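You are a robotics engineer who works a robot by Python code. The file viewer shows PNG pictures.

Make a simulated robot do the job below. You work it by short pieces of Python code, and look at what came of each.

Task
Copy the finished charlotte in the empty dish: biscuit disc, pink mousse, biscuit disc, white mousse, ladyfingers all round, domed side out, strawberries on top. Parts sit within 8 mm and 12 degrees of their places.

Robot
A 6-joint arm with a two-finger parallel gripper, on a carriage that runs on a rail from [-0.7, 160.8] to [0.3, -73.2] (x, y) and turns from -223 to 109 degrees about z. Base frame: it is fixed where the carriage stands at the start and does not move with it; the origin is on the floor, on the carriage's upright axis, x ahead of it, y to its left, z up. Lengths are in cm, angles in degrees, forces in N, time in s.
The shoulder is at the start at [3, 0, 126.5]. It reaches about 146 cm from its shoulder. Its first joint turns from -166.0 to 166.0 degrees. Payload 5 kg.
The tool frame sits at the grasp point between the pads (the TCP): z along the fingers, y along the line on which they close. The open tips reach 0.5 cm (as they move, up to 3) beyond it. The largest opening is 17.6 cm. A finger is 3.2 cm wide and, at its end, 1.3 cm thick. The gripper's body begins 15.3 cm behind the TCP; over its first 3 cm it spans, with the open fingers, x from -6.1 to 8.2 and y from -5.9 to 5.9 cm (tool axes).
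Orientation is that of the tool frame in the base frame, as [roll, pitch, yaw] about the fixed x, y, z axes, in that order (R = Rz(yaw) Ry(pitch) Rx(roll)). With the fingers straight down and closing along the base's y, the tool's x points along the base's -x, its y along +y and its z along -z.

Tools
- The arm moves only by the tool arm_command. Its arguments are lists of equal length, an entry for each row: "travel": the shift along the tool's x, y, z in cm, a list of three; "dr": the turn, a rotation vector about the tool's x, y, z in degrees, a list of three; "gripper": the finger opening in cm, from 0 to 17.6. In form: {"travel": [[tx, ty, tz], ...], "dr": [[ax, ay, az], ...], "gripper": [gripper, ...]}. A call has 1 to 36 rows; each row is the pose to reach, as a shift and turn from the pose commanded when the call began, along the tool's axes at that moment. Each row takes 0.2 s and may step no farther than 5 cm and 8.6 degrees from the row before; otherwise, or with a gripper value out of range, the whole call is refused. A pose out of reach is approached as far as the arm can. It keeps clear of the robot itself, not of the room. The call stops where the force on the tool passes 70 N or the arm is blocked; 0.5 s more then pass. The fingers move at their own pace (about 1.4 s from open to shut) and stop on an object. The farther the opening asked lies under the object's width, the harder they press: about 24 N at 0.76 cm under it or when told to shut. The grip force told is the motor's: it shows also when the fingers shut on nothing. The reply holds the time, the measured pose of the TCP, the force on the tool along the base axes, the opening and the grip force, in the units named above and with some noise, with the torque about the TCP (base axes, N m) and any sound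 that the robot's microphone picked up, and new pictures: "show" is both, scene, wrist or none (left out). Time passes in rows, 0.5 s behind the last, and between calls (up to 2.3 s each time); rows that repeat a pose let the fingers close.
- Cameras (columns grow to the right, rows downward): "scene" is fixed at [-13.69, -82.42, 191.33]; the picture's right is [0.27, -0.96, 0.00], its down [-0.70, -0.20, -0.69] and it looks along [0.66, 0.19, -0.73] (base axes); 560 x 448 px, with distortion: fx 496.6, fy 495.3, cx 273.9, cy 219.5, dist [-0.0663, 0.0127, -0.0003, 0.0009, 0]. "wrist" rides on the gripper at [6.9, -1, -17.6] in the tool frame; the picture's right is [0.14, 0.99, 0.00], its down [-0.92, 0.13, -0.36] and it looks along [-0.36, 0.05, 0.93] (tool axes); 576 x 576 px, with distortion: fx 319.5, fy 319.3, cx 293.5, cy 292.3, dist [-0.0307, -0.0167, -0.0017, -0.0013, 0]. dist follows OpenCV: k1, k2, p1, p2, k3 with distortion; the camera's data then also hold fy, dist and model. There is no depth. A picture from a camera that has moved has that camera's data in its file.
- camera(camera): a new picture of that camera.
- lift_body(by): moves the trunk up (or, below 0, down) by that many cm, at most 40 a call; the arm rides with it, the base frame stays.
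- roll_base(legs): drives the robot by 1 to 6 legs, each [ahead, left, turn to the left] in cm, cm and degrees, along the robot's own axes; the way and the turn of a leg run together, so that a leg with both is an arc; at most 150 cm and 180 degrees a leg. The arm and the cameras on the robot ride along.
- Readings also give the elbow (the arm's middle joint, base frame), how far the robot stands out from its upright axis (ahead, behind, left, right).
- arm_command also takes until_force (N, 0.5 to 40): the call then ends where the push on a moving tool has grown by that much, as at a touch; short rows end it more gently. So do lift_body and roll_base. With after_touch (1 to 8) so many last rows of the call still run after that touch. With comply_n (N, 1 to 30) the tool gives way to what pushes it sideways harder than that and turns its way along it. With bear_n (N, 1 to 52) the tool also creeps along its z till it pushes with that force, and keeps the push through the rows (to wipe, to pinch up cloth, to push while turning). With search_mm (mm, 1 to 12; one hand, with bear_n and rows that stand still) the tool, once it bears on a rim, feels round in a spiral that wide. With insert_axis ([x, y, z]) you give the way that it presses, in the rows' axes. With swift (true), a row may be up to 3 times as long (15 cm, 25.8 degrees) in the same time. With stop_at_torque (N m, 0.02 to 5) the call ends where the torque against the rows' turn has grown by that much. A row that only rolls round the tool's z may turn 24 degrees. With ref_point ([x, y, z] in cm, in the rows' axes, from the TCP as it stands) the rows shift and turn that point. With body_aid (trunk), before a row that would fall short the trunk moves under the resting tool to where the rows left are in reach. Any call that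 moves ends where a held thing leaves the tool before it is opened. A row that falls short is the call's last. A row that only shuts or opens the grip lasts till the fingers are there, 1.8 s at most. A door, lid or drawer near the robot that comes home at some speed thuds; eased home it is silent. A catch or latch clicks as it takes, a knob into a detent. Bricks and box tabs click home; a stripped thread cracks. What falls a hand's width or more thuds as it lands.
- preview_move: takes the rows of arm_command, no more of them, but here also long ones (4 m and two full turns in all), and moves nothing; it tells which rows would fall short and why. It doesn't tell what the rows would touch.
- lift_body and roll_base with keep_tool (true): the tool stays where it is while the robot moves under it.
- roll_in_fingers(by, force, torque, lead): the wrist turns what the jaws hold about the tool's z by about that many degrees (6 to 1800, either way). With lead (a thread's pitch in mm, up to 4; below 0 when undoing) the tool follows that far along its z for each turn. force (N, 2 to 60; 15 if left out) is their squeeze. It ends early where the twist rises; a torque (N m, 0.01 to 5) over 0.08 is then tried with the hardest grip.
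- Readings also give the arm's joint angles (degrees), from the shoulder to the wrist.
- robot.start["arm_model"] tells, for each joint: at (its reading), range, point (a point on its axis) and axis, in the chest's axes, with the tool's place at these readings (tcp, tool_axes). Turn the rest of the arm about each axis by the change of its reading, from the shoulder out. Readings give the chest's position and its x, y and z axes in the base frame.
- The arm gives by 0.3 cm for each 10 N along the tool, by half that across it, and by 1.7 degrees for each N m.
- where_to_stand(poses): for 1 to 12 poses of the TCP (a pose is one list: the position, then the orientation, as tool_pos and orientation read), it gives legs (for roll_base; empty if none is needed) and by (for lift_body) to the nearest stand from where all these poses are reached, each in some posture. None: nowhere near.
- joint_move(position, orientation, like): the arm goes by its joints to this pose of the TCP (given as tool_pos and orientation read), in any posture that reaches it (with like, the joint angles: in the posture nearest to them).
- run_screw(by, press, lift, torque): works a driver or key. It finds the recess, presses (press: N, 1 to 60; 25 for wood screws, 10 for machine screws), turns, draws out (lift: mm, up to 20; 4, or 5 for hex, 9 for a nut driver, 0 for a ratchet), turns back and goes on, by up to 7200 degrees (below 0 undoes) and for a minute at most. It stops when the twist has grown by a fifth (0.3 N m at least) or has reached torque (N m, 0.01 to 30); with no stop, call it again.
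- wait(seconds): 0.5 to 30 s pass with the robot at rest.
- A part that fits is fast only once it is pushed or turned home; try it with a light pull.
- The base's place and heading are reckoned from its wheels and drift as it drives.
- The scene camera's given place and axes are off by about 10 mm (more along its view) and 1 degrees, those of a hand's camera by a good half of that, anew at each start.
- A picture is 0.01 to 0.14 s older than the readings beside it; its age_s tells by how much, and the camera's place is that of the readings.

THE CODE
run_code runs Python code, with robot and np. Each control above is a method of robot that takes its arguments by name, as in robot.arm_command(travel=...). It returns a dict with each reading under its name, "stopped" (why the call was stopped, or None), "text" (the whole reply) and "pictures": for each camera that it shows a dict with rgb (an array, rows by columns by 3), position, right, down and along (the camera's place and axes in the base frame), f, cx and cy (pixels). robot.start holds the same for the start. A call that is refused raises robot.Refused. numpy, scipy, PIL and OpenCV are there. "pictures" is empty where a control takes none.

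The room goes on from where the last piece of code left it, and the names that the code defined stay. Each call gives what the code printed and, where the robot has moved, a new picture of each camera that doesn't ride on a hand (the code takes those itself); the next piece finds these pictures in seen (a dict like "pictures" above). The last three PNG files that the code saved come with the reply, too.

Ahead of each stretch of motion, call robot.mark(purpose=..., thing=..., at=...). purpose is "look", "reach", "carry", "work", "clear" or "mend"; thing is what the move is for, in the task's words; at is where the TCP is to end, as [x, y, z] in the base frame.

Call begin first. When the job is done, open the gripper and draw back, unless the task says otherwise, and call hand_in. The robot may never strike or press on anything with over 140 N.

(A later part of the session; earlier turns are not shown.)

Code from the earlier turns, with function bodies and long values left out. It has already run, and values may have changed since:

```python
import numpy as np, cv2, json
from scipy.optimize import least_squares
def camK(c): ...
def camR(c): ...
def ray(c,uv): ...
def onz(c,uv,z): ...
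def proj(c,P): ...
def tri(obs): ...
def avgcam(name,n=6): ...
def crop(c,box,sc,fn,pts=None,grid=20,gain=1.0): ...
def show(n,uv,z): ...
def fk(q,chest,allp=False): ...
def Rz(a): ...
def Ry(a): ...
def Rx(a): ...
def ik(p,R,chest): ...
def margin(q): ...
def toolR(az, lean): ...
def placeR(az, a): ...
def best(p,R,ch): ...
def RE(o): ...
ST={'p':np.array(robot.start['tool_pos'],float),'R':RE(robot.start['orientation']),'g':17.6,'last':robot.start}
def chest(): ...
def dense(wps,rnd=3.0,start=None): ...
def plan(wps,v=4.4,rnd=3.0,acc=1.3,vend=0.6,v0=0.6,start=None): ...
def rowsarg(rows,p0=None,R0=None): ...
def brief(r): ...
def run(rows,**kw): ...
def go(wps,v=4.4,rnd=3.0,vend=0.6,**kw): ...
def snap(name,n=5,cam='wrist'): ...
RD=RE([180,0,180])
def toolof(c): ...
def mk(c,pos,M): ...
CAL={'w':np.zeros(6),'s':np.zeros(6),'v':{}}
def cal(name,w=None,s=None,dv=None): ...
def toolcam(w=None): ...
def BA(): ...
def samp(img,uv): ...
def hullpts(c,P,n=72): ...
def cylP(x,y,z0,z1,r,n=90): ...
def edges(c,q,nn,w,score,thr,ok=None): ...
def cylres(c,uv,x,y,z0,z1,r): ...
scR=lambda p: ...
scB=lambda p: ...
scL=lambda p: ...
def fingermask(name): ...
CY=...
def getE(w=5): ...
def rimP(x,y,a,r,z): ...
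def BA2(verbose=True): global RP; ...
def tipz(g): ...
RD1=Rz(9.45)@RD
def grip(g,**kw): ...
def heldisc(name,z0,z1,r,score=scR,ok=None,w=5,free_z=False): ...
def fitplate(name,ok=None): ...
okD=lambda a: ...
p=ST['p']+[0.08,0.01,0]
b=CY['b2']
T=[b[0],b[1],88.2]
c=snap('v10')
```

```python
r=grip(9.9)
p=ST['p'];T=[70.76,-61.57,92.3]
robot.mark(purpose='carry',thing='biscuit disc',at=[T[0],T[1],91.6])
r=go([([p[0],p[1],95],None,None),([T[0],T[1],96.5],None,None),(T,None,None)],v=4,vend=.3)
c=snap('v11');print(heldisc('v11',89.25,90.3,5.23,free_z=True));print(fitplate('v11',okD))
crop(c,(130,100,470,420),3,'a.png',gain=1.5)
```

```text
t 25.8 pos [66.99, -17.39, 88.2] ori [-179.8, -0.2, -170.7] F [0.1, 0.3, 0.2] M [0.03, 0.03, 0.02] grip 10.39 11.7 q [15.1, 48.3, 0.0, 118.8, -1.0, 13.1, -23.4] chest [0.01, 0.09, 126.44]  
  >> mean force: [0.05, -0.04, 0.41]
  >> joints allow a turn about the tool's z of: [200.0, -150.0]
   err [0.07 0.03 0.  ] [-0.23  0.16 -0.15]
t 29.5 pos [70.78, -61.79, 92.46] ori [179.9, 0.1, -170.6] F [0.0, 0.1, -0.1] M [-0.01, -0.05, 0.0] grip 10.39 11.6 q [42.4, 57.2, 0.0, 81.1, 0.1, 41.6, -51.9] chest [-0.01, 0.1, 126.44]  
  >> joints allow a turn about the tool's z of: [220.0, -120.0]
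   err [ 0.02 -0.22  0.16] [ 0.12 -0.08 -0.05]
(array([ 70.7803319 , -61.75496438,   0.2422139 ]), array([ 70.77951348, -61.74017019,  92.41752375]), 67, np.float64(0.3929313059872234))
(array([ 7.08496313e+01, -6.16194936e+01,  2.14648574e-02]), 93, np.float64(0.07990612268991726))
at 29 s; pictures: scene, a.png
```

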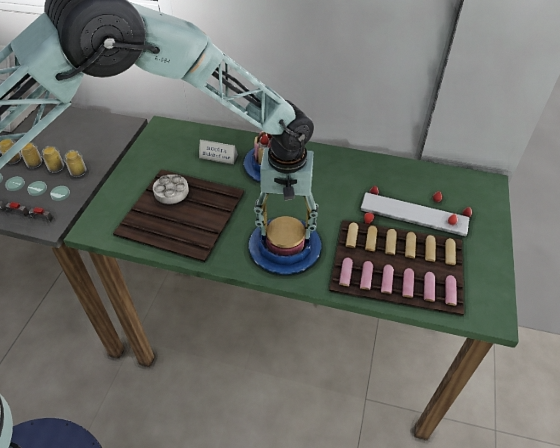

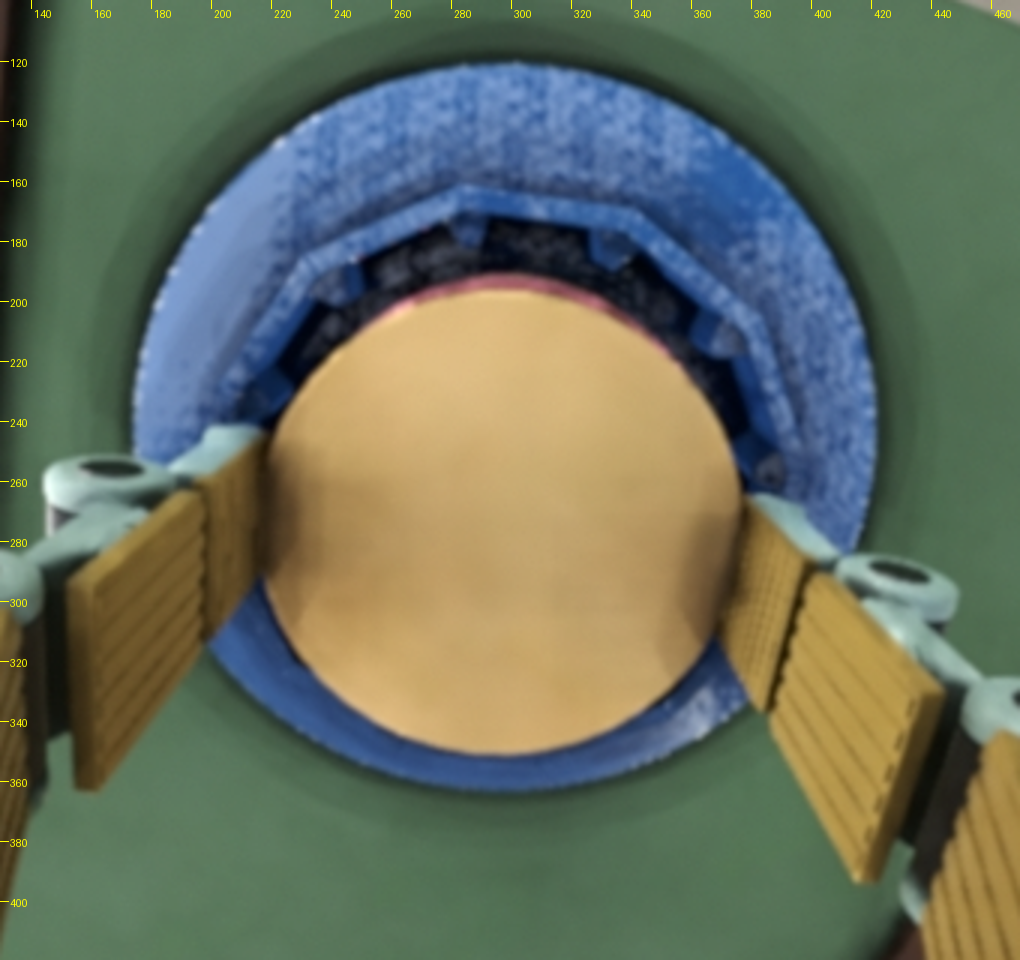

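```python
p=ST['p']+[-0.03,0.12,0];p[2]=91.52
r=go([(p,None,None)],v=.5,vend=.3)
robot.mark(purpose='clear',thing='biscuit disc',at=p.tolist())
r=grip(11.6)
c=snap('v12');scY=lambda p:p[...,1]-0.5*p[...,2]
print(heldisc('v12',88.5,89.6,5.23,free_z=True,score=scY));print(fitplate('v12',okD))
M=CY['mplate'][:2]
def polar(P,c0): 
    d=np.atleast_2d(P)[:,:2]-c0;return np.c_[np.linalg.norm(d,axis=1),np.degrees(np.arctan2(d[:,1],d[:,0]))].round(2)
# model: strawberry tips and ladyfingers
print('tip',tri([(cal('S0'),(271.7,141.5)),(cal('v1'),(333,500.5))]))
for z in(95,95.5,96): print(z,polar(onz(cal('S0'),[(271.7,141.5),(282.8,138),(282.2,130.8),(270.5,129),(263.7,135)],z),M).tolist())
for z in (93,93.5): print(z,polar(onz(cal('S0'),[(271.5,146),(282.5,142.7),(282,136),(270.5,133.5),(263.8,139.5)],z+.8),M).tolist())
def oncyl(c,uv,c0,r):
    d=ray(c,uv);p=np.array(c['position']);o=p[:2]-c0;a=(d[:,:2]**2).sum(1);b=d[:,:2]@o;t=(-b-np.sqrt(b*b-a*(o@o-r*r)))/a;P=p+d*t[:,None];return np.c_[polar(P,c0),P[:,2].round(2)]
print('S0 y p y p',oncyl(cal('S0'),[(261,157),(269.3,160),(279.3,160),(287.5,157)],M,6.1))
print('v1 y p y p',oncyl(cal('v1'),[(354,450),(332.5,448),(309.5,450),(289,460)],M,6.1))
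print('tops',tri([(cal('S0'),(269.3,151.3)),(cal('v1'),(334,467.5))]),tri([(cal('S0'),(279.3,151)),(cal('v1'),(309,471))]))
Wc=CY['white'][:2]
print('rings v10',polar(onz(cal('v10'),[(156,405),(201.5,428),(196,463),(150,462.5),(121,428)],87.8),Wc))
print('rings v2',polar(onz(cal('v2'),[(432,401),(455.5,414),(439.5,437.5),(410,439.5),(402,417)],87.8),Wc))
```

```text
t 30.1 pos [70.79, -61.63, 91.85] ori [179.9, 0.2, -170.6] F [0.0, -1.2, 5.7] M [0.03, 0.02, -0.01] grip 10.39 11.3 q [42.3, 57.5, 0.0, 81.3, 0.2, 41.1, -51.9] chest [-0.02, 0.1, 126.45]  
  >> joints allow a turn about the tool's z of: [220.0, -120.0]
   err [ 0.06 -0.18  0.33] [ 0.13 -0.18 -0.05]
t 31.3 pos [70.81, -61.63, 91.86] ori [179.8, 0.1, -170.6] F [0.2, -0.4, -0.8] M [-0.03, 0.01, -0.02] grip 11.64 0.0 q [42.3, 57.5, 0.0, 81.2, 0.2, 41.3, -51.9] chest [0.01, 0.09, 126.44]  
  >> mean force: [0.3, -0.06, 0.01]
  >> joints allow a turn about the tool's z of: [220.0, -120.0]
   err [ 0.08 -0.18  0.34] [ 0.21 -0.07 -0.05]
(array([ 70.94398503, -61.50117937,   0.26341426]), array([ 70.8720157 , -61.53529356,  91.84127658]), 72, np.float64(0.2527604285412899))
(array([ 7.08974413e+01, -6.15649137e+01, -3.87516705e-03]), 93, np.float64(0.10906532215692466))
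tip (array([ 93.86516732, -51.45957558, 100.6944332 ]), [array([-0.2, -0. ]), array([-0.5, -0.1])])
95 [[2.67, 177.22], [2.7, -91.99], [3.71, -25.47], [3.91, 34.02], [3.4, 94.25]]
95.5 [[3.27, -179.29], [2.94, -103.89], [3.23, -32.87], [3.3, 37.55], [3.32, 105.09]]
96 [[3.87, -176.89], [3.29, -113.65], [2.83, -42.58], [2.7, 42.67], [3.36, 116.06]]
93 [[3.36, 179.98], [2.98, -107.5], [2.92, -38.77], [3.22, 38.23], [3.31, 106.5]]
93.5 [[3.95, -177.59], [3.34, -116.58], [2.59, -50.11], [2.63, 43.54], [3.36, 117.26]]
S0 y p y p [[   6.1   152.55   90.42]
 [   6.1  -179.42   90.43]
 [   6.1  -150.15   90.45]
 [   6.1  -122.76   90.51]]
v1 y p y p [[   6.1   151.27   90.27]
 [   6.1  -178.71   91.02]
 [   6.1  -150.86   90.99]
 [   6.1  -119.56   90.79]]
tops (array([ 82.22838931, -54.16470248, 107.02648411]), [array([ 0.1, -0.1]), array([ 0.2, -0.7])]) (array([ 96.2794139 , -53.172276  ,  95.59251761]), [array([ 0., -0.]), array([-0. , -0.1])])
rings v10 [[   3.1  -159.2 ]
 [   3.02  127.85]
 [   3.18   56.02]
 [   3.05  -15.53]
 [   3.34  -88.05]]
rings v2 [[   3.09 -160.73]
 [   3.22  130.16]
 [   2.93   55.32]
 [   3.13  -15.31]
 [   3.24  -86.4 ]]
at 31 s; pictures: scene
```

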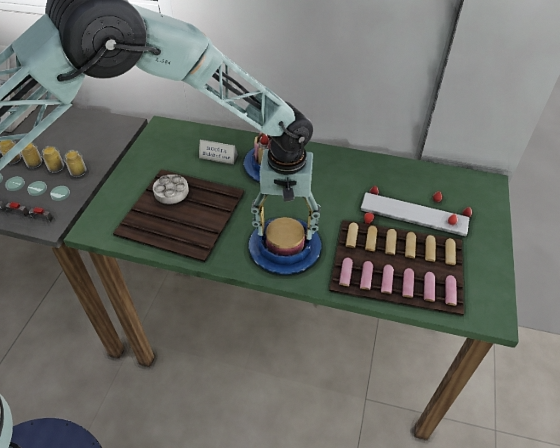

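```python
b=CY['white'];T=[b[0],b[1],88.8];p=ST['p'];RD2=Rz(15)@RD
robot.mark(purpose='reach',thing='white mousse',at=T)
r=go([([p[0],p[1],96.5],RD1,12.0),([b[0],b[1],95.5],RD2,12.2),(T,RD2,12.0)],vend=.3)
c=snap('v13');print(heldisc('v13',b[2],b[3],5.23,free_z=True,score=scL),b)
a=np.radians(200.3+72*np.arange(5))
crop(c,(170,160,430,380),5,'a.png',gain=1.2,pts=proj(cal('v13'),np.c_[b[0]+3.15*np.cos(a),b[1]+3.15*np.sin(a),np.full(5,87.7)]),grid=10)
```

```text
t 34.6 pos [81.23, -23.15, 88.8] ori [179.9, 0.0, -164.9] F [0.0, 0.6, -0.7] M [-0.02, 0.04, -0.02] grip 12.03 0.0 q [16.5, 53.7, 0.0, 97.5, 0.3, 28.8, -31.8] chest [0.02, 0.09, 126.44]  
  >> joints allow a turn about the tool's z of: [200.0, -140.0]
   err [ 0.06 -0.05  0.  ] [0.1  0.03 0.1 ]
(array([ 8.12071358e+01, -2.31194036e+01, -2.75910653e-03]), array([ 81.2957676 , -23.12555434,  88.81548067]), 72, np.float64(0.16015277716870668)) [ 81.16760672 -23.09636099  85.11985681  87.56244493   5.22836294]
at 35 s; pictures: scene, a.png
```

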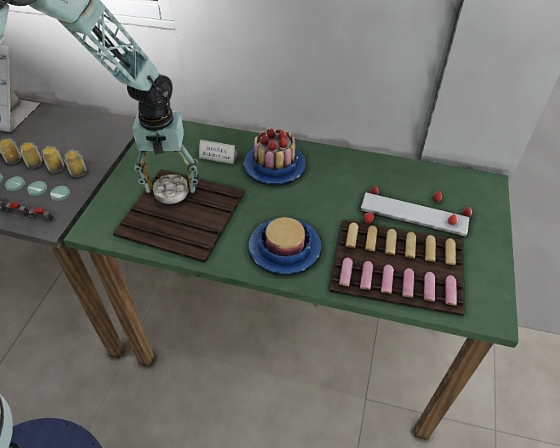

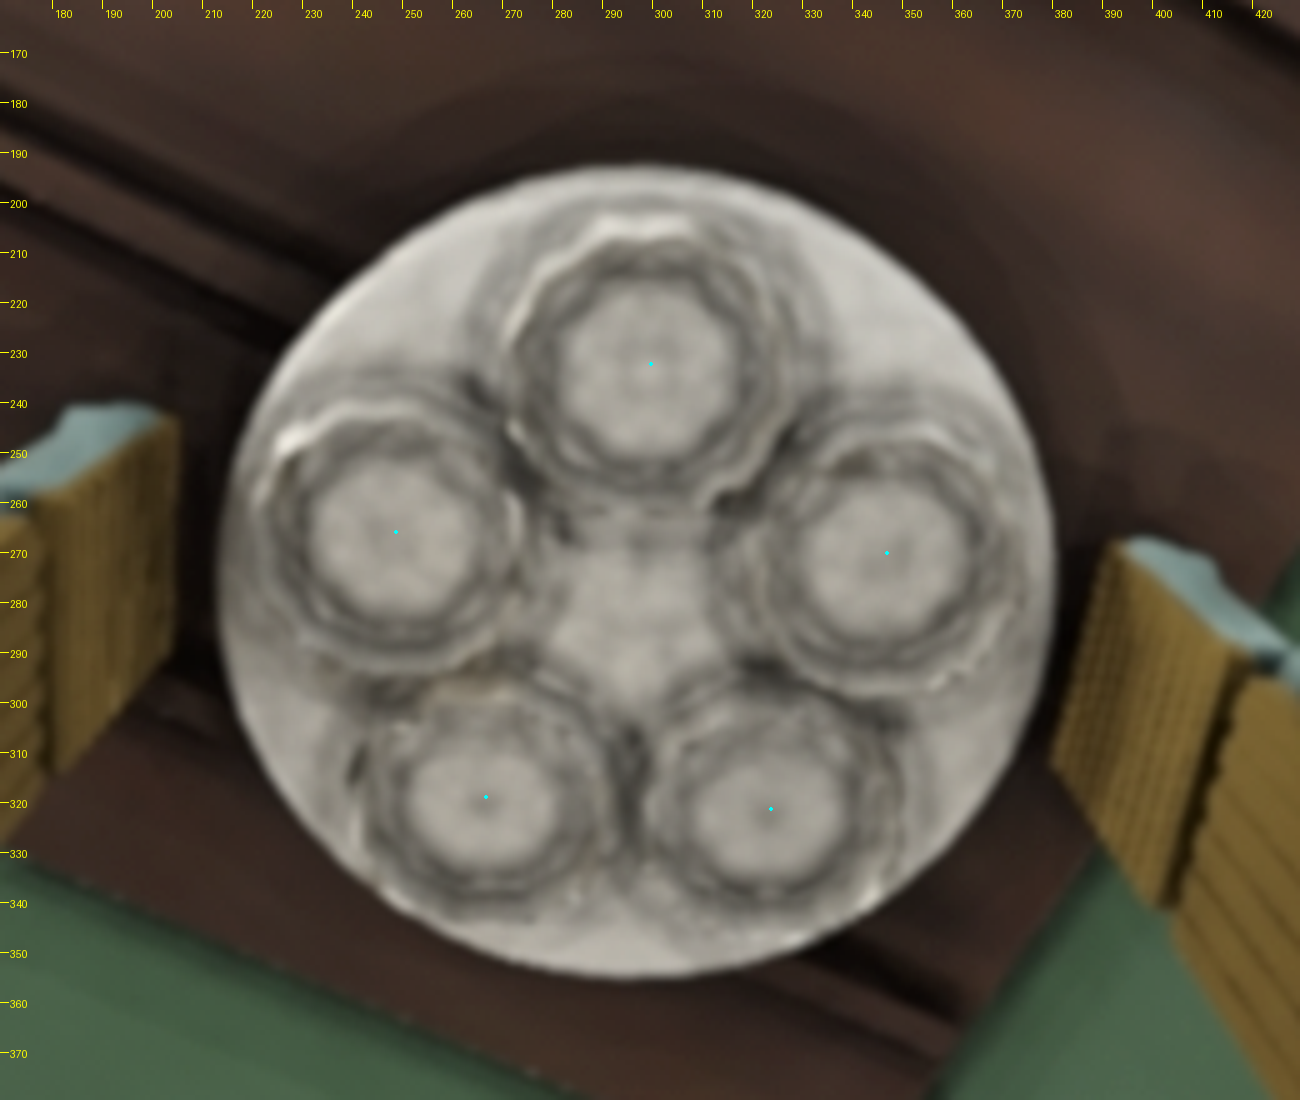

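```python
r=grip(9.9)
p=ST['p'];T=[70.86,-61.52,94.4];RD3=Rz(4.15)@RD
robot.mark(purpose='carry',thing='white mousse',at=[T[0],T[1],93.6])
r=go([([p[0],p[1],97],None,None),([T[0],T[1],98.5],RD3,None),(T,None,None)],v=3.8,vend=.3)
c=snap('v14');scW=lambda p:p[...,2]+p[...,0]
print(heldisc('v14',90.7,93.15,5.23,free_z=True,score=scW,w=4));okD2=lambda a:not((a[0]<215 and 238<a[1]<330)or(a[0]>370 and 262<a[1]<350) or a[1]>330);print(fitplate('v14',okD2))
crop(c,(130,100,470,420),3,'a.png',gain=1.3)
```

```text
t 35.1 pos [81.2, -23.16, 88.81] ori [179.9, 0.1, -164.9] F [0.3, 0.0, -0.3] M [0.06, -0.01, 0.02] grip 10.23 9.0 q [16.6, 53.7, 0.0, 97.5, 0.3, 28.8, -31.9] chest [0.01, 0.09, 126.44]  
  >> mean force: [0.14, -0.1, 0.04]
  >> joints allow a turn about the tool's z of: [200.0, -140.0]
   err [ 0.03 -0.06  0.01] [ 0.12 -0.07  0.1 ]
t 38.7 pos [70.82, -61.72, 94.51] ori [179.8, 0.0, -175.7] F [0.2, 1.0, -1.5] M [-0.02, 0.04, 0.01] grip 10.23 8.4 q [42.3, 56.0, 0.0, 80.9, 0.2, 43.2, -46.8] chest [0.03, 0.08, 126.44]  
  >> joints allow a turn about the tool's z of: [220.0, -120.0]
   err [-0.04 -0.2   0.11] [0.2  0.01 0.15]
(array([ 70.8044948 , -61.61090584,  -0.10006691]), array([ 70.87255553, -61.62089243,  94.29900815]), 67, np.float64(0.19379667178575144))
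(array([ 7.08085535e+01, -6.15562702e+01, -6.35325360e-02]), 68, np.float64(0.0809837199604558))
at 39 s; pictures: scene, a.png
```

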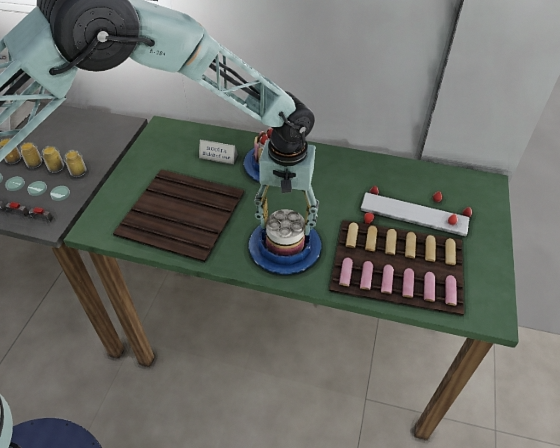

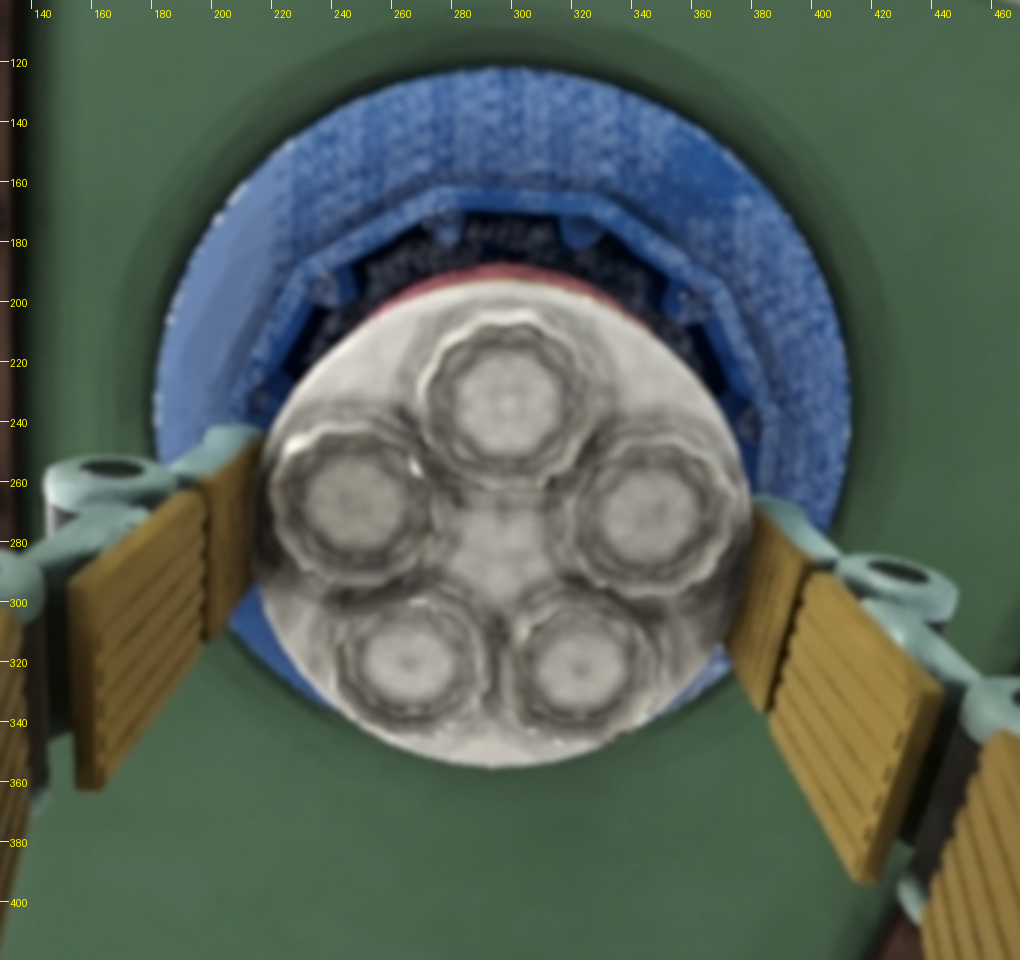

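```python
p=ST['p']+[0,0.05,0];p[2]=93.55
r=go([(p,None,None)],v=.5,vend=.3)
robot.mark(purpose='clear',thing='white mousse',at=p.tolist())
r=grip(11.6)
c=snap('v15');print(heldisc('v15',89.9,92.35,5.23,free_z=True,score=scW,w=4));print(fitplate('v15',okD2))
S=snap('S',8,'scene');crop(S,(240,180,330,285),10,'b.png',gain=1.3)
cS=cal('S0')
for n,uv,z in [('yellow round',[(353.5,222),(372.5,225),(391.5,228.3),(411,231.3),(430,234.5),(450,237.7)],85.6),('yellow flat',[(350.3,247),(369.7,250.5),(389.7,254),(409.7,257.3),(429.8,261),(450,264.5)],85.2),('pink round',[(347.5,257),(367.5,260.5),(388,264),(408.5,267.5),(429.3,271),(450,274.6)],85.6),('pink flat',[(343.5,285.7),(364.7,289.3),(386,293),(407.3,297),(429,301),(450.7,305)],85.2),('straw',[(374,190.5),(437.3,197),(467.3,212),(452.5,219.5),(368.7,217.3)],85.3)]:
    print(n,onz(cS,uv,z).round(2).tolist())
c1=cal('v1')
print(onz(c1,[(97,96.7),(47.5,94.7),(104,189),(55,185.5),(108.5,225.5),(62.5,222),(19,218.7)],85.6).round(2))
print(onz(c1,[(84,120),(112,120),(88,160),(115.7,160)],85.4).round(2))
```

```text
t 39.5 pos [70.97, -61.56, 93.73] ori [179.8, 0.1, -175.7] F [-1.0, 0.5, 2.0] M [0.01, 0.05, -0.04] grip 10.23 8.3 q [42.2, 56.4, 0.0, 81.0, 0.2, 42.6, -46.6] chest [-0.0, 0.1, 126.45]  
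  >> joints allow a turn about the tool's z of: [220.0, -120.0]
   err [ 0.11 -0.09  0.18] [ 0.21 -0.08  0.15]
t 40.2 pos [70.96, -61.52, 93.62] ori [179.8, 0.0, -175.7] F [-0.9, 0.3, -0.6] M [-0.03, 0.0, 0.0] grip 11.64 0.1 q [42.2, 56.6, 0.0, 80.9, 0.3, 42.7, -46.7] chest [0.01, 0.09, 126.44]  
  >> mean force: [0.15, 0.07, 1.0]
  >> joints allow a turn about the tool's z of: [220.0, -120.0]
   err [ 0.1  -0.05  0.07] [0.2  0.01 0.15]
(array([ 70.9104005 , -61.47325589,   0.08097068]), array([ 70.96850654, -61.4876847 ,  93.50563234]), 72, np.float64(0.19948509249068141))
(array([ 7.08626499e+01, -6.16023329e+01, -1.90217188e-02]), 66, np.float64(0.08652247301951249))
yellow round [[83.14, -78.86, 85.6], [83.46, -84.28, 85.6], [83.66, -89.68, 85.6], [84.02, -95.16, 85.6], [84.26, -100.47, 85.6], [84.57, -106.02, 85.6]]
yellow flat [[74.07, -79.52, 85.2], [74.27, -84.86, 85.2], [74.51, -90.31, 85.2], [74.82, -95.71, 85.2], [74.99, -101.1, 85.2], [75.24, -106.48, 85.2]]
pink round [[70.08, -79.39, 85.6], [70.34, -84.78, 85.6], [70.63, -90.25, 85.6], [70.92, -95.67, 85.6], [71.22, -101.13, 85.6], [71.48, -106.52, 85.6]]
pink flat [[60.83, -80.02, 85.2], [61.17, -85.47, 85.2], [61.49, -90.91, 85.2], [61.71, -96.31, 85.2], [61.94, -101.77, 85.2], [62.17, -107.18, 85.2]]
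straw [[98.0, -82.77, 85.3], [100.43, -101.74, 85.3], [96.47, -110.72, 85.3], [92.18, -106.54, 85.3], [86.44, -82.81, 85.3]]
[[ 60.85 -79.82  85.6 ]
 [ 61.1  -85.15  85.6 ]
 [ 69.91 -79.51  85.6 ]
 [ 70.18 -85.09  85.6 ]
 [ 73.89 -79.24  85.6 ]
 [ 74.16 -84.63  85.6 ]
 [ 74.41 -89.93  85.6 ]]
[[ 63.17 -81.43  85.4 ]
 [ 62.86 -78.42  85.4 ]
 [ 67.1  -81.23  85.4 ]
 [ 66.75 -78.17  85.4 ]]
at 40 s; pictures: scene, b.png
```

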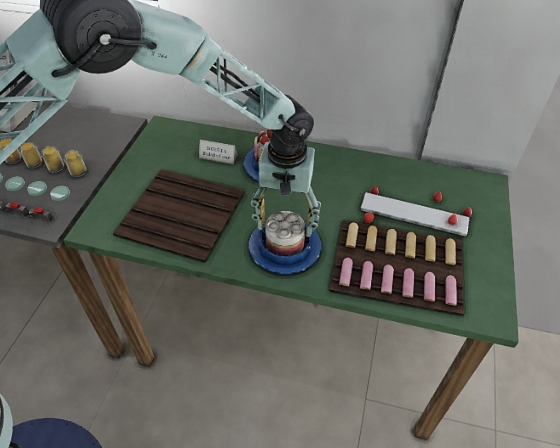

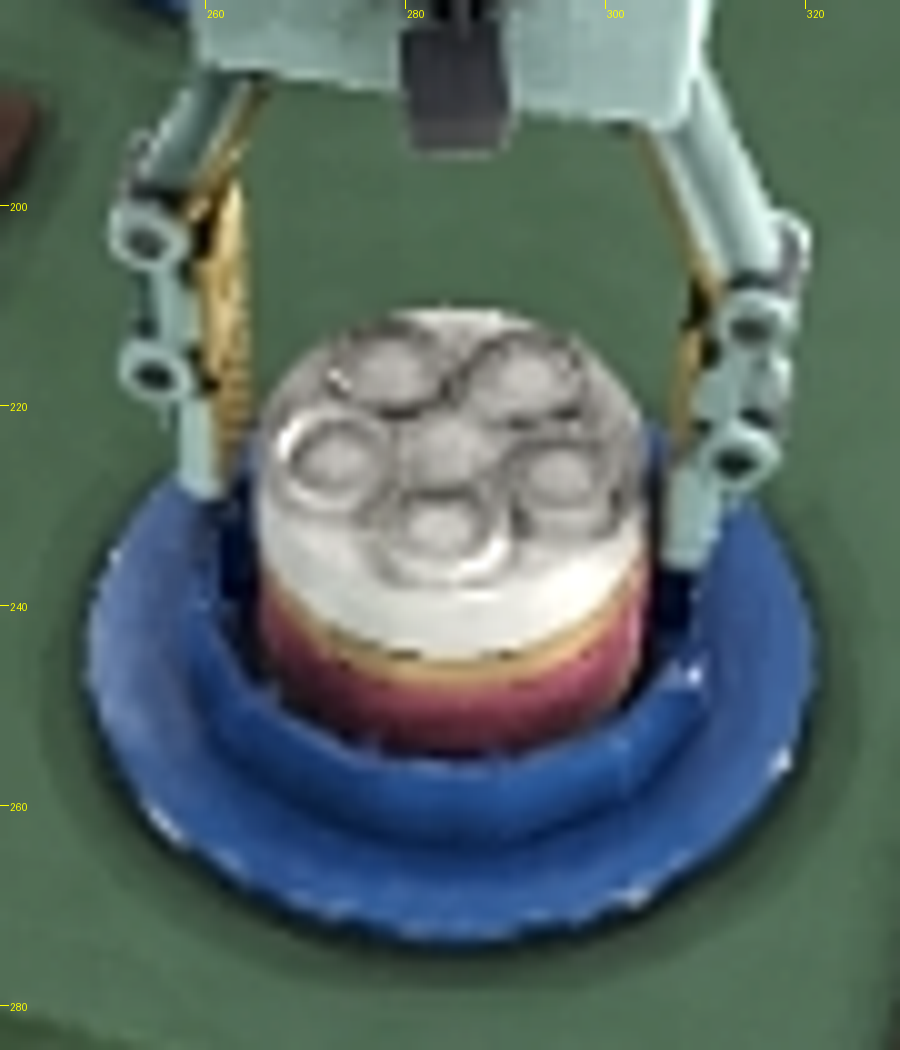

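```python
D=np.array([70.85,-61.65]);PSI=3.2
LF={}
for i in range(6):
    LF['p%d'%i]=np.array([69.95+0.285*i,-79.45-5.42*i]);LF['y%d'%i]=np.array([83.0+0.285*i,-78.85-5.42*i])
def u(az): return np.array([np.cos(np.radians(az)),np.sin(np.radians(az)),0])
def pickpose(n,a):
    R=toolR(PSI,a);corner=np.r_[LF[n],84.35]-1.4*u(PSI);return corner+1.6*R[:,0]-2.9*R[:,2],R
def placepose(az,a,up=0):
    R=placeR(az,a);corner=np.r_[D,93.8-1.4+up]+4.65*u(az);return corner+1.6*R[:,0]-2.9*R[:,2],R
def fmt(s): return ' | '.join(str(q.round().astype(int).tolist())+'m%d'%margin(q) for q in s if margin(q)>-25)
for cy,cz in((-73,126.4),(-73,138),(-66,134)):
  ch=np.array([.3,cy,cz]);print('---',ch)
  for a in(45,):
    for n in('p0','p5','y0','y5'): print(n,a,fmt(ik(*pickpose(n,a),ch)))
    for k in range(12):
        az=9.45+30*k;print(az,a,fmt(ik(*placepose(az,a,2),ch)))
```

```text
--- [  0.3 -73.  126.4]
p0 45 [3, 66, 82, -5, 77, -4]m38 | [3, 66, 82, 175, -77, 176]m-11
p5 45 [20, 70, 69, -16, 83, -15]m31 | [20, 70, 69, 164, -83, 165]m0
y0 45 [3, 76, 55, -4, 95, -4]m20 | [3, 76, 55, 176, -95, 176]m-11
y5 45 [17, 84, 34, -15, 105, -18]m9 | [17, 84, 34, 165, -105, 162]m-1
9.45 45 [-10, 68, 64, 0, 93, -180]m-7 | [-10, 68, 64, -180, -93, 0]m-15
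39.45 45 [-19, 65, 70, -14, 87, 166]m6 | [-19, 65, 70, 166, -87, -14]m-1
69.45 45 [-27, 60, 86, -30, 73, 157]m15 | [-27, 60, 86, 150, -73, -23]m13
99.45 45 [-34, 53, 106, -51, 56, 158]m14 | [-34, 53, 106, 129, -56, -22]m34
129.45 45 [-37, 49, 127, -89, 45, 175]m-2 | [-37, 49, 127, 91, -45, -5]m19
159.45 45 [-30, 49, 146, -138, 55, -166]m1 | [-30, 49, 146, 42, -55, 14]m1
189.45 45 [-10, 52, 154, -180, 71, -180]m-15 | [-10, 52, 154, 0, -71, 0]m-7
219.45 45 [11, 49, 146, 138, 56, 166]m1 | [11, 49, 146, -42, -56, -14]m1
249.45 45 [18, 49, 127, 89, 45, -175]m-3 | [18, 49, 127, -91, -45, 5]m19
279.45 45 [15, 53, 106, 51, 56, -158]m14 | [15, 53, 106, -129, -56, 22]m35
309.45 45 [8, 60, 86, 30, 73, -157]m15 | [8, 60, 86, -150, -73, 23]m13
339.45 45 [0, 65, 70, 15, 87, -166]m6 | [0, 65, 70, -165, -87, 14]m-1
--- [  0.3 -73.  138. ]
p0 45 [3, 75, 77, -5, 73, -3]m42 | [3, 75, 77, 175, -73, 177]m-11
p5 45 [20, 79, 64, -16, 80, -14]m34 | [20, 79, 64, 164, -80, 166]m0
y0 45 [3, 85, 48, -4, 92, -4]m22 | [3, 85, 48, 176, -92, 176]m-11
y5 45 [17, 97, 17, -15, 109, -19]m6 | [17, 97, 17, 165, -109, 161]m-1
9.45 45 [-10, 76, 60, 0, 89, -180]m-7 | [-10, 76, 60, -180, -89, 0]m-15
39.45 45 [-19, 73, 67, -15, 83, 167]m5 | [-19, 73, 67, 165, -83, -13]m-1
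69.45 45 [-27, 68, 83, -31, 68, 160]m12 | [-27, 68, 83, 149, -68, -20]m14
99.45 45 [-34, 63, 103, -55, 52, 164]m7 | [-34, 63, 103, 125, -52, -16]m38
129.45 45 [-37, 60, 124, -97, 45, -174]m-1 | [-37, 60, 124, 83, -45, 6]m22
159.45 45 [-30, 63, 142, -142, 63, -159]m5 | [-30, 63, 142, 38, -63, 21]m5
189.45 45 [-10, 67, 150, -180, 82, -180]m-15 | [-10, 67, 150, 0, -82, 0]m-2
219.45 45 [11, 63, 142, 142, 63, 159]m5 | [11, 63, 142, -38, -63, -21]m5
249.45 45 [18, 60, 124, 98, 45, 173]m-1 | [18, 60, 124, -82, -45, -7]m22
279.45 45 [15, 63, 104, 55, 52, -164]m7 | [15, 63, 104, -125, -52, 16]m38
309.45 45 [8, 68, 83, 31, 68, -160]m12 | [8, 68, 83, -149, -68, 20]m14
339.45 45 [0, 73, 67, 15, 83, -167]m5 | [0, 73, 67, -165, -83, 13]m-1
--- [  0.3 -66.  134. ]
p0 45 [8, 72, 78, -8, 74, -6]m40 | [8, 72, 78, 172, -74, 174]m-8
p5 45 [23, 78, 60, -19, 84, -17]m31 | [23, 78, 60, 161, -84, 163]m2
y0 45 [6, 82, 49, -7, 94, -7]m21 | [6, 82, 49, 173, -94, 173]m-9
y5 45 
9.45 45 [-6, 72, 64, -3, 89, 177]m-5 | [-6, 72, 64, 177, -89, -3]m-13
39.45 45 [-15, 69, 73, -17, 81, 165]m7 | [-15, 69, 73, 163, -81, -15]m1
69.45 45 [-23, 64, 89, -34, 66, 159]m12 | [-23, 64, 89, 146, -66, -21]m18
99.45 45 [-29, 59, 110, -60, 50, 166]m6 | [-29, 59, 110, 120, -50, -14]m37
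129.45 45 [-31, 56, 130, -105, 46, -171]m1 | [-31, 56, 130, 75, -46, 9]m16
159.45 45 [-22, 60, 147, -149, 67, -161]m0 | [-22, 60, 147, 31, -67, 19]m0
189.45 45 [1, 62, 152, 172, 79, 174]m-8 | [1, 62, 152, -8, -79, -6]m-5
219.45 45 [20, 58, 142, 133, 57, 160]m5 | [20, 58, 142, -47, -57, -20]m5
249.45 45 [24, 57, 123, 86, 45, -179]m-7 | [24, 57, 123, -94, -45, 1]m24
279.45 45 [20, 60, 102, 48, 56, -161]m10 | [20, 60, 102, -132, -56, 19]m32
309.45 45 [13, 66, 82, 27, 72, -160]m11 | [13, 66, 82, -153, -72, 20]m11
339.45 45 [4, 71, 68, 12, 85, -169]m2 | [4, 71, 68, -168, -85, 11]m-4
at 40 s; pictures: none, as the robot has not moved
```

```python
def mg(q): return min(margin(q),q[2]-22)
def pickq(n,a,ch):
    s=ik(*pickpose(n,a),ch);return s[0] if s else None
def placeq(az,a,ch,up=2):
    s=ik(*placepose(az,a,up),ch)
    if not s: return None
    return max(s,key=mg)
for cz in (126.4,):
 for a in (45,52):
  print('a',a,'cz',cz,'        ',' '.join('%4s'%n for n in sorted(LF)),'  ',' '.join('%4d'%(9+30*k) for k in range(12)))
  for cy in(-35,-40,-45,-50,-55,-60,-66,-73):
    ch=np.array([.3,cy,cz]);f=lambda q:'%4d'%mg(q) if q is not None else '   -'
    g=lambda az:(lambda q0,q1:'%3d%s'%(min(mg(q0),mg(q1)),'A' if q0[4]>0 else 'B') if q0 is not None and q1 is not None else '   -')(placeq(az,a,ch,0),placeq(az,a,ch,6))
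    print(cy,'                 ',' '.join(f(pickq(n,a,ch)) for n in sorted(LF)),'  ',' '.join(g(9.45+30*k) for k in range(12)))
```

```text
a 45 cz 126.4            p0   p1   p2   p3   p4   p5   y0   y1   y2   y3   y4   y5       9   39   69   99  129  159  189  219  249  279  309  339
-35                     29   25   21   14    -    -   -7    -    -    -    -    -      8A  17A  33B  23B   4B  -3B   5B  24B  31B  17A   7A  -7A
-40                     31   28   25   20   12    -    8    -    -    -    -    -      5A  15A  30B  23B   4B  -5B   1A  19B  35B  16A   8A  -6A
-45                     33   30   27   24   20    9   12    6    -    -    -    -      3A  14A  28B  24B   5B  -6B  -1A  15B  36B  17B   9A  -4A
-50                     34   32   30   27   23   19   15   11    3    -    -    -      1A  12A  25B  26B   6B  -6A  -4A  11B  32B  19B   9A  -2A
-55                     35   34   32   29   26   23   17   14   10    0    -    -      0A  10A  22B  28B   8B  -6A  -6A   8B  28B  22B  10A   0A
-60                     36   35   33   31   29   26   18   16   13    9   -4    -     -2A   9A  19B  31B  10B  -5A  -7A   5B  25B  25B  11A   1A
-66                     37   36   35   33   31   28   19   18   16   13    9   -5     -5A   7A  16B  35B  14B  -3A  -8B   2A  22B  29B  13A   3A
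-73                     38   37   36   35   33   31   20   19   18   16   13    9     -7A   6A  14A  33B  19B   0A  -8B   0A  19B  33B  14A   6A
a 52 cz 126.4            p0   p1   p2   p3   p4   p5   y0   y1   y2   y3   y4   y5       9   39   69   99  129  159  189  219  249  279  309  339
-35                     19   15   10   -8    -    -    -    -    -    -    -    -      8A  18A  30B  23B   7B   0B   8B  24B  28B  18A   7A  -7A
-40                     21   18   14    9    -    -    -    -    -    -    -    -      5A  16A  27B  23B   6B  -1B   4B  20B  32B  18A   8A  -6A
-45                     23   20   17   13    8    -   -5    -    -    -    -    -      3A  14A  25B  24B   7B  -2B   1A  16B  35B  17A   9A  -4A
-50                     25   22   20   17   13    7    1    -    -    -    -    -      1A  13A  22B  26B   8B  -3A  -1A  12B  31B  18B  10A  -2A
-55                     26   24   22   19   16   12    4    0    -    -    -    -      0A  11A  20B  27B   9B  -3A  -3A   9B  28B  20B  11A   0A
-60                     27   25   24   21   19   15    6    3   -1    -    -    -     -2A  10A  18B  30B  11B  -2A  -4A   7B  25B  22B  12A   1A
-66                     28   27   25   23   21   18    7    5    2   -2    -    -     -5A   8A  16A  33B  14B   0A  -5B   4B  21B  26B  14A   3A
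-73                     28   28   27   25   23   21    8    7    5    2   -2    -     -7A   6A  15A  30B  19B   2B  -4B   2A  19B  30B  15A   6A
at 40 s; pictures: none, as the robot has not moved
```

```python
for cy,cz,a in [(-37,126.4,45),(-37,126.4,48),(-73,132,45),(-73,135,45),(-73,138,45),(-73,138,40),(-73,135,40),(-73,135,50),(-73,138,50)]:
    ch=np.array([.3,cy,cz]);f=lambda q:'%4d'%mg(q) if q is not None else '   -'
    g=lambda az:(lambda q0,q1:'%3d%s'%(min(mg(q0),mg(q1)),'A' if q0[4]>0 else 'B') if q0 is not None and q1 is not None else '   -')(placeq(az,a,ch,0),placeq(az,a,ch,5))
    print(cy,cz,a,'      ',' '.join(f(pickq(n,a,ch)) for n in sorted(LF)),'  ',' '.join(g(9.45+30*k) for k in range(12)))
ch=np.array([.3,-37,126.4])
for az in(9.45,189.45,69.45,249.45): print(az,fmt(ik(*placepose(az,45,2),ch)))
for n in('p0','p1','p2'): print(n,fmt(ik(*pickpose(n,45),ch)))
```

```text
-37 126.4 45          29   26   23   18    1    -    1    -    -    -    -    -      7A  16A  32B  23B   4B  -3B   4B  22B  33B  16A   7A  -7A
-37 126.4 48          25   22   18   13    -    -    -    -    -    -    -    -      7A  17A  31B  23B   5B  -2B   5B  22B  32B  17A   7A  -7A
-73 132 45          40   39   38   37   35   33   21   20   19   17   14    6     -7A   5A  14B  35B  20B   1A  -6B   1A  19B  35B  14B   5A
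-73 135 45          41   40   39   38   36   34   22   21   19   17   12    2     -7A   5A  14B  36B  20B   2A  -5B   2A  20B  37B  14B   5A
-73 138 45          42   41   40   38   36   34   22   21   19   15    8   -5     -7A   4A  14B  37B  21B   3A  -4B   3A  21B  38B  14B   4A
-73 138 40          45   45   44   44   43   42   31   30   29   25   20   13     -7A   5A  15B  38B  22B   3A  -5B   3A  22B  38B  15B   5A
-73 135 40          48   47   46   45   43   41   31   30   28   26   23   16     -7A   5A  15B  37B  21B   2A  -6B   2A  21B  37B  15B   5A
-73 135 50          34   33   32   30   28   26   12   11    9    5  -10    -     -7A   5A  13B  35B  20B   3A  -3B   3A  20B  35B  13B   5A
-73 138 50          34   34   32   31   29   27   12   11    8    0    -    -     -7A   4A  13B  36B  21B   4A  -2B   4A  21B  37B  13B   4A
9.45 [11, 68, 63, -14, 92, 165]m7 | [11, 68, 63, 166, -92, -15]m-1
189.45 [39, 49, 142, 138, 53, 170]m2 | [39, 49, 142, -42, -53, -10]m4
69.45 [-3, 55, 101, -50, 58, 154]m17 | [-3, 55, 101, 130, -58, -26]m33
249.45 [44, 55, 102, 51, 57, -155]m17 | [44, 55, 102, -129, -57, 25]m34
p0 [25, 72, 65, -19, 85, -19]m29 | [25, 72, 65, 161, -85, 161]m3
p1 [27, 74, 59, -21, 88, -22]m26 | [27, 74, 59, 159, -88, 158]m5
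p2 [30, 77, 51, -23, 92, -26]m23 | [30, 77, 51, 157, -92, 154]m6
at 40 s; pictures: none, as the robot has not moved
```

```python
p=ST['p'];T=[p[0]+1,p[1],102.5]
robot.mark(purpose='clear',thing='white mousse',at=T)
r=go([([p[0],p[1],98],None,11.8),(T,None,11.8)],vend=1.0)
c=snap('v16');print(heldisc('v16',89.95,92.43,5.23,free_z=True,score=scW,w=4));print(fitplate('v16',okD2))
robot.mark(purpose='reach',thing='pink ladyfinger',at=[T[0],T[1]-37,T[2]])
def roll(dy):
    p0=np.array(ST['last']['chest position']);r=robot.roll_base(legs=[[0,dy,0]]);ST['last']=r;brief(r);print(r['robot x, y, heading'],r['chest axes'])
    return r
r=roll(-37)
ST['p']=np.array(r['tool_pos']);ST['R']=RE(r['orientation'])
c=snap('t1');crop(c,(0,0,576,576),2.5,'a.png',grid=50,gain=1.3)
```

```text
t 41.8 pos [71.84, -61.62, 102.64] ori [-179.8, 0.0, -175.7] F [0.5, -0.6, 0.7] M [-0.01, 0.0, -0.04] grip 11.73 0.0 q [41.7, 51.7, 0.0, 79.0, -0.3, 49.2, -45.7] chest [-0.0, 0.09, 126.44]  
  >> joints allow a turn about the tool's z of: [210.0, -120.0]
   err [-0.02 -0.15  0.14] [-0.2  -0.01  0.15]
(array([ 71.86709529, -61.32453808,   0.82745863]), array([ 71.84565636, -61.49061988, 102.65143882]), 56, np.float64(2.3961886009701816))
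(array([ 70.81928584, -61.66348906,   0.07609647]), 114, np.float64(0.08069307214145363))
t 44.5 pos [72.02, -98.72, 102.72] ori [-179.9, 0.1, -175.7] F [0.4, -0.2, 0.6] M [0.04, 0.01, -0.01] grip 11.73 0.0 q [41.8, 51.7, 0.0, 79.0, -0.1, 49.3, -46.0] chest [0.09, -37.2, 126.47]  
[0.05, -36.62, 0.2] [[1.0, -0.0003, 0.0], [0.0003, 1.0, 0.0], [0.0, 0.0, 1.0]]
at 45 s; pictures: scene, a.png
```

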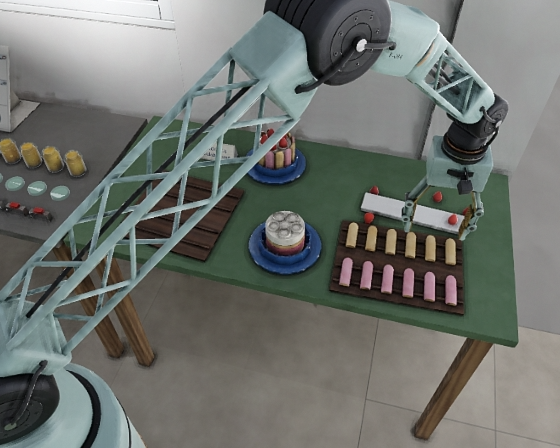

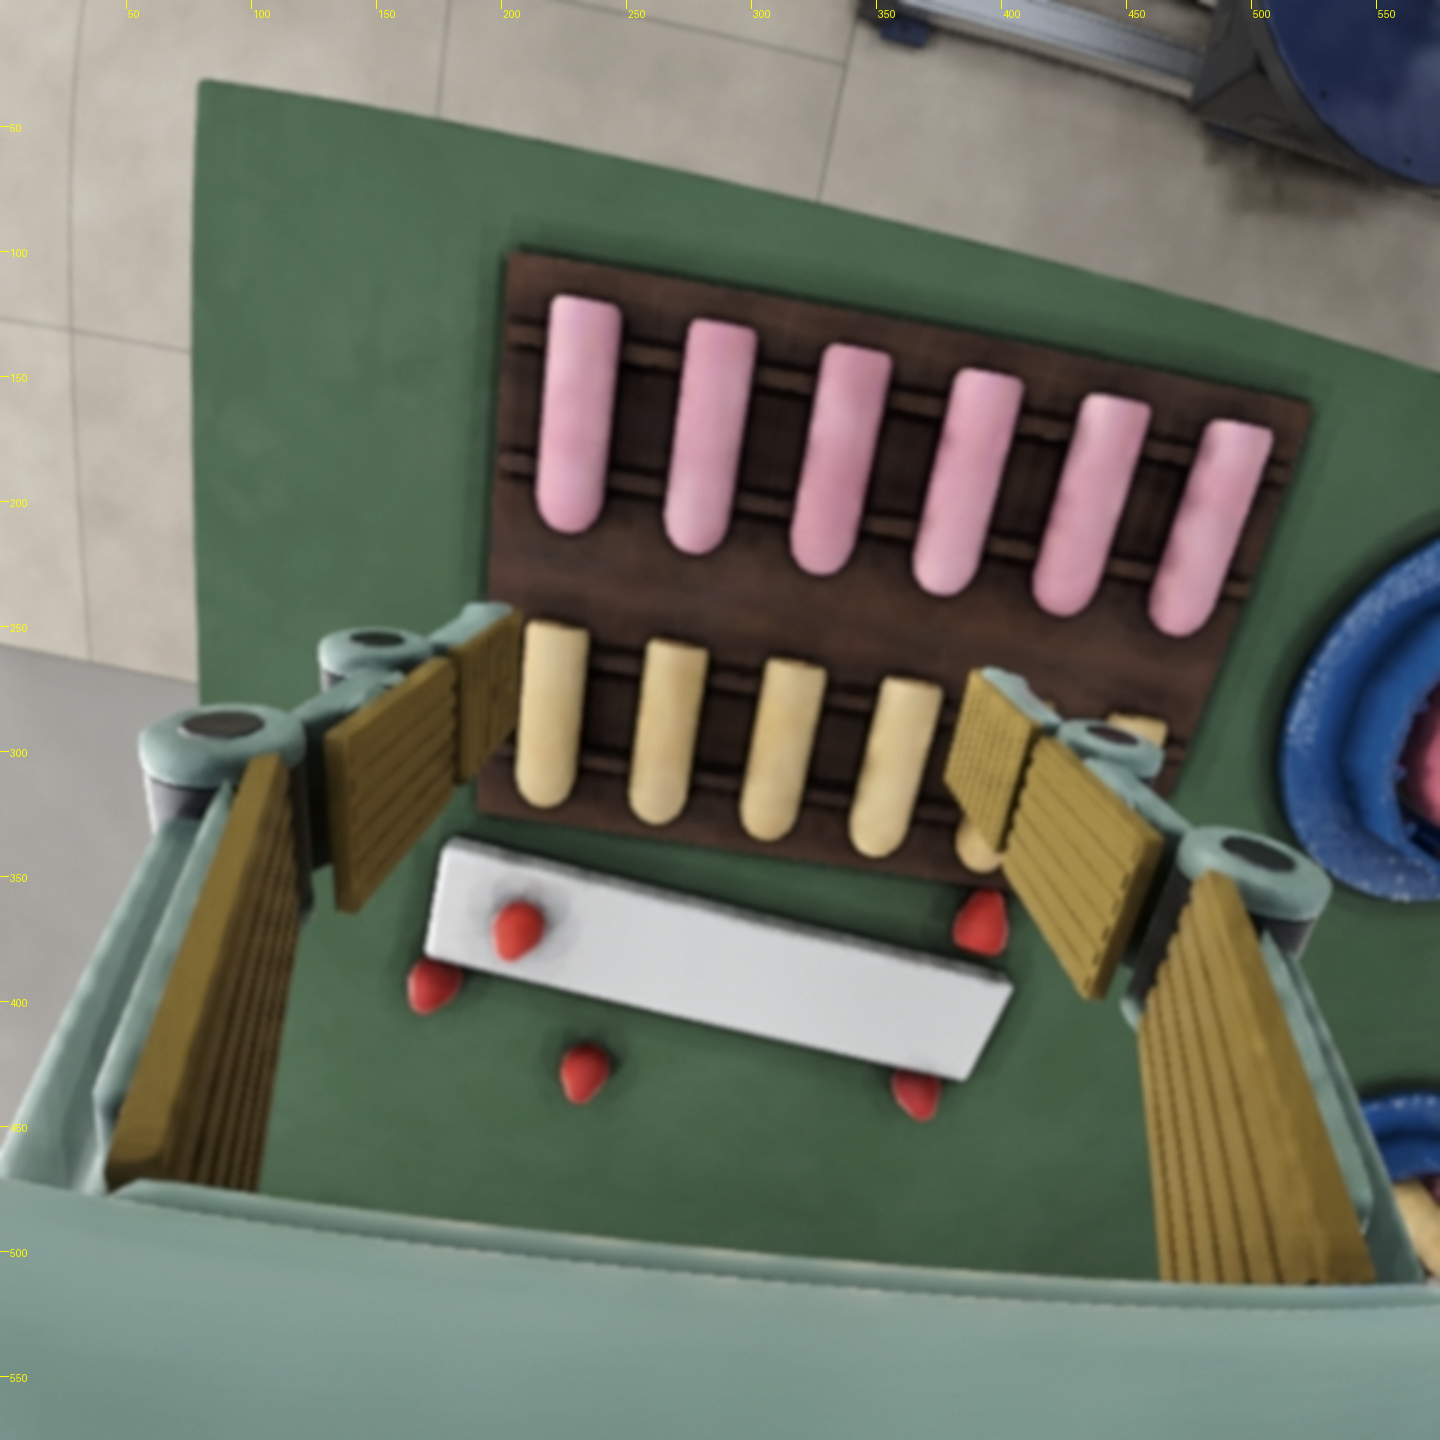

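```python
SH=dict(W=2.7,H=1.15,L=9.0,c=1.35,h0=0.3,ct=1.0)
def lfmodel(W,H,L,c,h0,ct=1.0):
    # local: x along (0 at round tip, -L at flat end), y across, z up from flat side
    t=np.linspace(0,np.pi,15);cy=W/2*np.cos(t);cz=h0+(H-h0)*np.sin(t)
    cy=np.r_[W/2,cy,-W/2];cz=np.r_[0,cz,0];P=[np.c_[np.full(17,-L),cy,cz]]
    for b in np.linspace(0,np.pi/2,8):
        k=np.cos(b);P.append(np.c_[np.full(17,-c+c*np.sin(b)),cy*k,cz*(1-ct+ct*k)])
    return np.concatenate(P)
def hulldist(c,P,e):
    uv=proj(c,P);h=uv[cv2.convexHull(uv.astype(np.float32),returnPoints=False)[:,0]];d=np.roll(h,-1,0)-h;l=np.linalg.norm(d,axis=1);ok=l>1e-3;h=h[ok];d=d[ok]/l[ok,None]
    n=np.c_[d[:,1],-d[:,0]]
    if ((h-h.mean(0))*n).sum()<0:n=-n
    return ((e[:,None]-h[None])*n[None]).sum(2).max(1)
def lfworld(x,y,psi,z,sh=None): return lfmodel(**(sh or SH))@Rz(psi).T+[x,y,z]
LP={n:np.r_[LF[n],PSI] for n in LF};ZL=85.05
LV={'t1':['p0','p1','p2','p3','p4','p5','y2','y3','y4','y5'],'v1':['p0','p1'],'S0':sorted(LF)}
def getLE(w):
    LE={}
    for v in LV:
        c=cal(v)
        for n in LV[v]:
            q,nn=hullpts(c,lfworld(*LP[n],ZL),50);LE[n,v]=edges(c,q,nn,w if v!='S0' else w/2,scR,8)
    return LE
def fitLF(LE):
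    global ZL
    ns=sorted(LP);keys=['W','H','L','c','h0','ct']
    def res(x):
        sh=dict(zip(keys,x[:6]));C={v:cal(v) for v in LV};C['t1']=cal('t1',dv=np.r_[x[7:10],0,0,x[10]]);lp=dict(zip(ns,x[12:].reshape(-1,3)))
        r=[hulldist(C[v],lfworld(*lp[n],x[6],sh),e)-x[11] for (n,v),e in LE.items()]
        r.append([x[7]/.3,x[8]/.5,x[9]/.05,x[10]/.2,(x[11]-.2)/.2,(x[4]-.3)/.3,(x[5]-.8)/.4])
        return np.concatenate(r)
    x0=np.r_[[SH[k] for k in keys],ZL,0,0,0,0,0,np.array([LP[n] for n in ns]).ravel()]
    o=least_squares(res,x0,loss='soft_l1',f_scale=.4,diff_step=None,max_nfev=25);x=o.x
    SH.update(zip(keys,x[:6]));ZL=x[6];CAL['v']['t1']=np.r_[x[7:10],0,0,x[10]]
    for n,q in zip(ns,x[12:].reshape(-1,3)):LP[n]=q
    print({k:round(v,2) for k,v in SH.items()},ZL.round(2),x[7:12].round(2),np.median(np.abs(o.fun)))
LE=getLE(6);fitLF(LE);LE=getLE(3);fitLF(LE)
for n in sorted(LP):print(n,LP[n].round(2))
c=cal('t1');crop(c,(190,100,530,400),5,'a.png',gain=1.3,pts=np.concatenate([hullpts(c,lfworld(*LP[n],ZL),40)[0] for n in LP]))
```

```text
{'W': np.float64(2.8), 'H': np.float64(1.12), 'L': np.float64(8.99), 'c': np.float64(1.57), 'h0': np.float64(0.27), 'ct': np.float64(0.5)} 85.19 [ 0.07 -0.22  0.12  0.09 -0.31] 0.1185945550952523
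{'W': np.float64(2.79), 'H': np.float64(1.15), 'L': np.float64(8.97), 'c': np.float64(1.56), 'h0': np.float64(0.27), 'ct': np.float64(0.5)} 85.17 [ 0.05 -0.22  0.1   0.07 -0.27] 0.11725399450409729
p0 [ 69.97 -79.59   2.59]
p1 [ 70.24 -85.     2.67]
p2 [ 70.52 -90.41   2.68]
p3 [ 70.77 -95.82   2.68]
p4 [  71.03 -101.27    2.74]
p5 [  71.28 -106.7     2.66]
y0 [ 83.08 -78.95   2.84]
y1 [ 83.33 -84.39   2.39]
y2 [ 83.61 -89.78   2.86]
y3 [ 83.87 -95.22   2.64]
y4 [  84.15 -100.65    2.68]
y5 [  84.43 -106.09    2.61]
at 45 s; pictures: a.png
```

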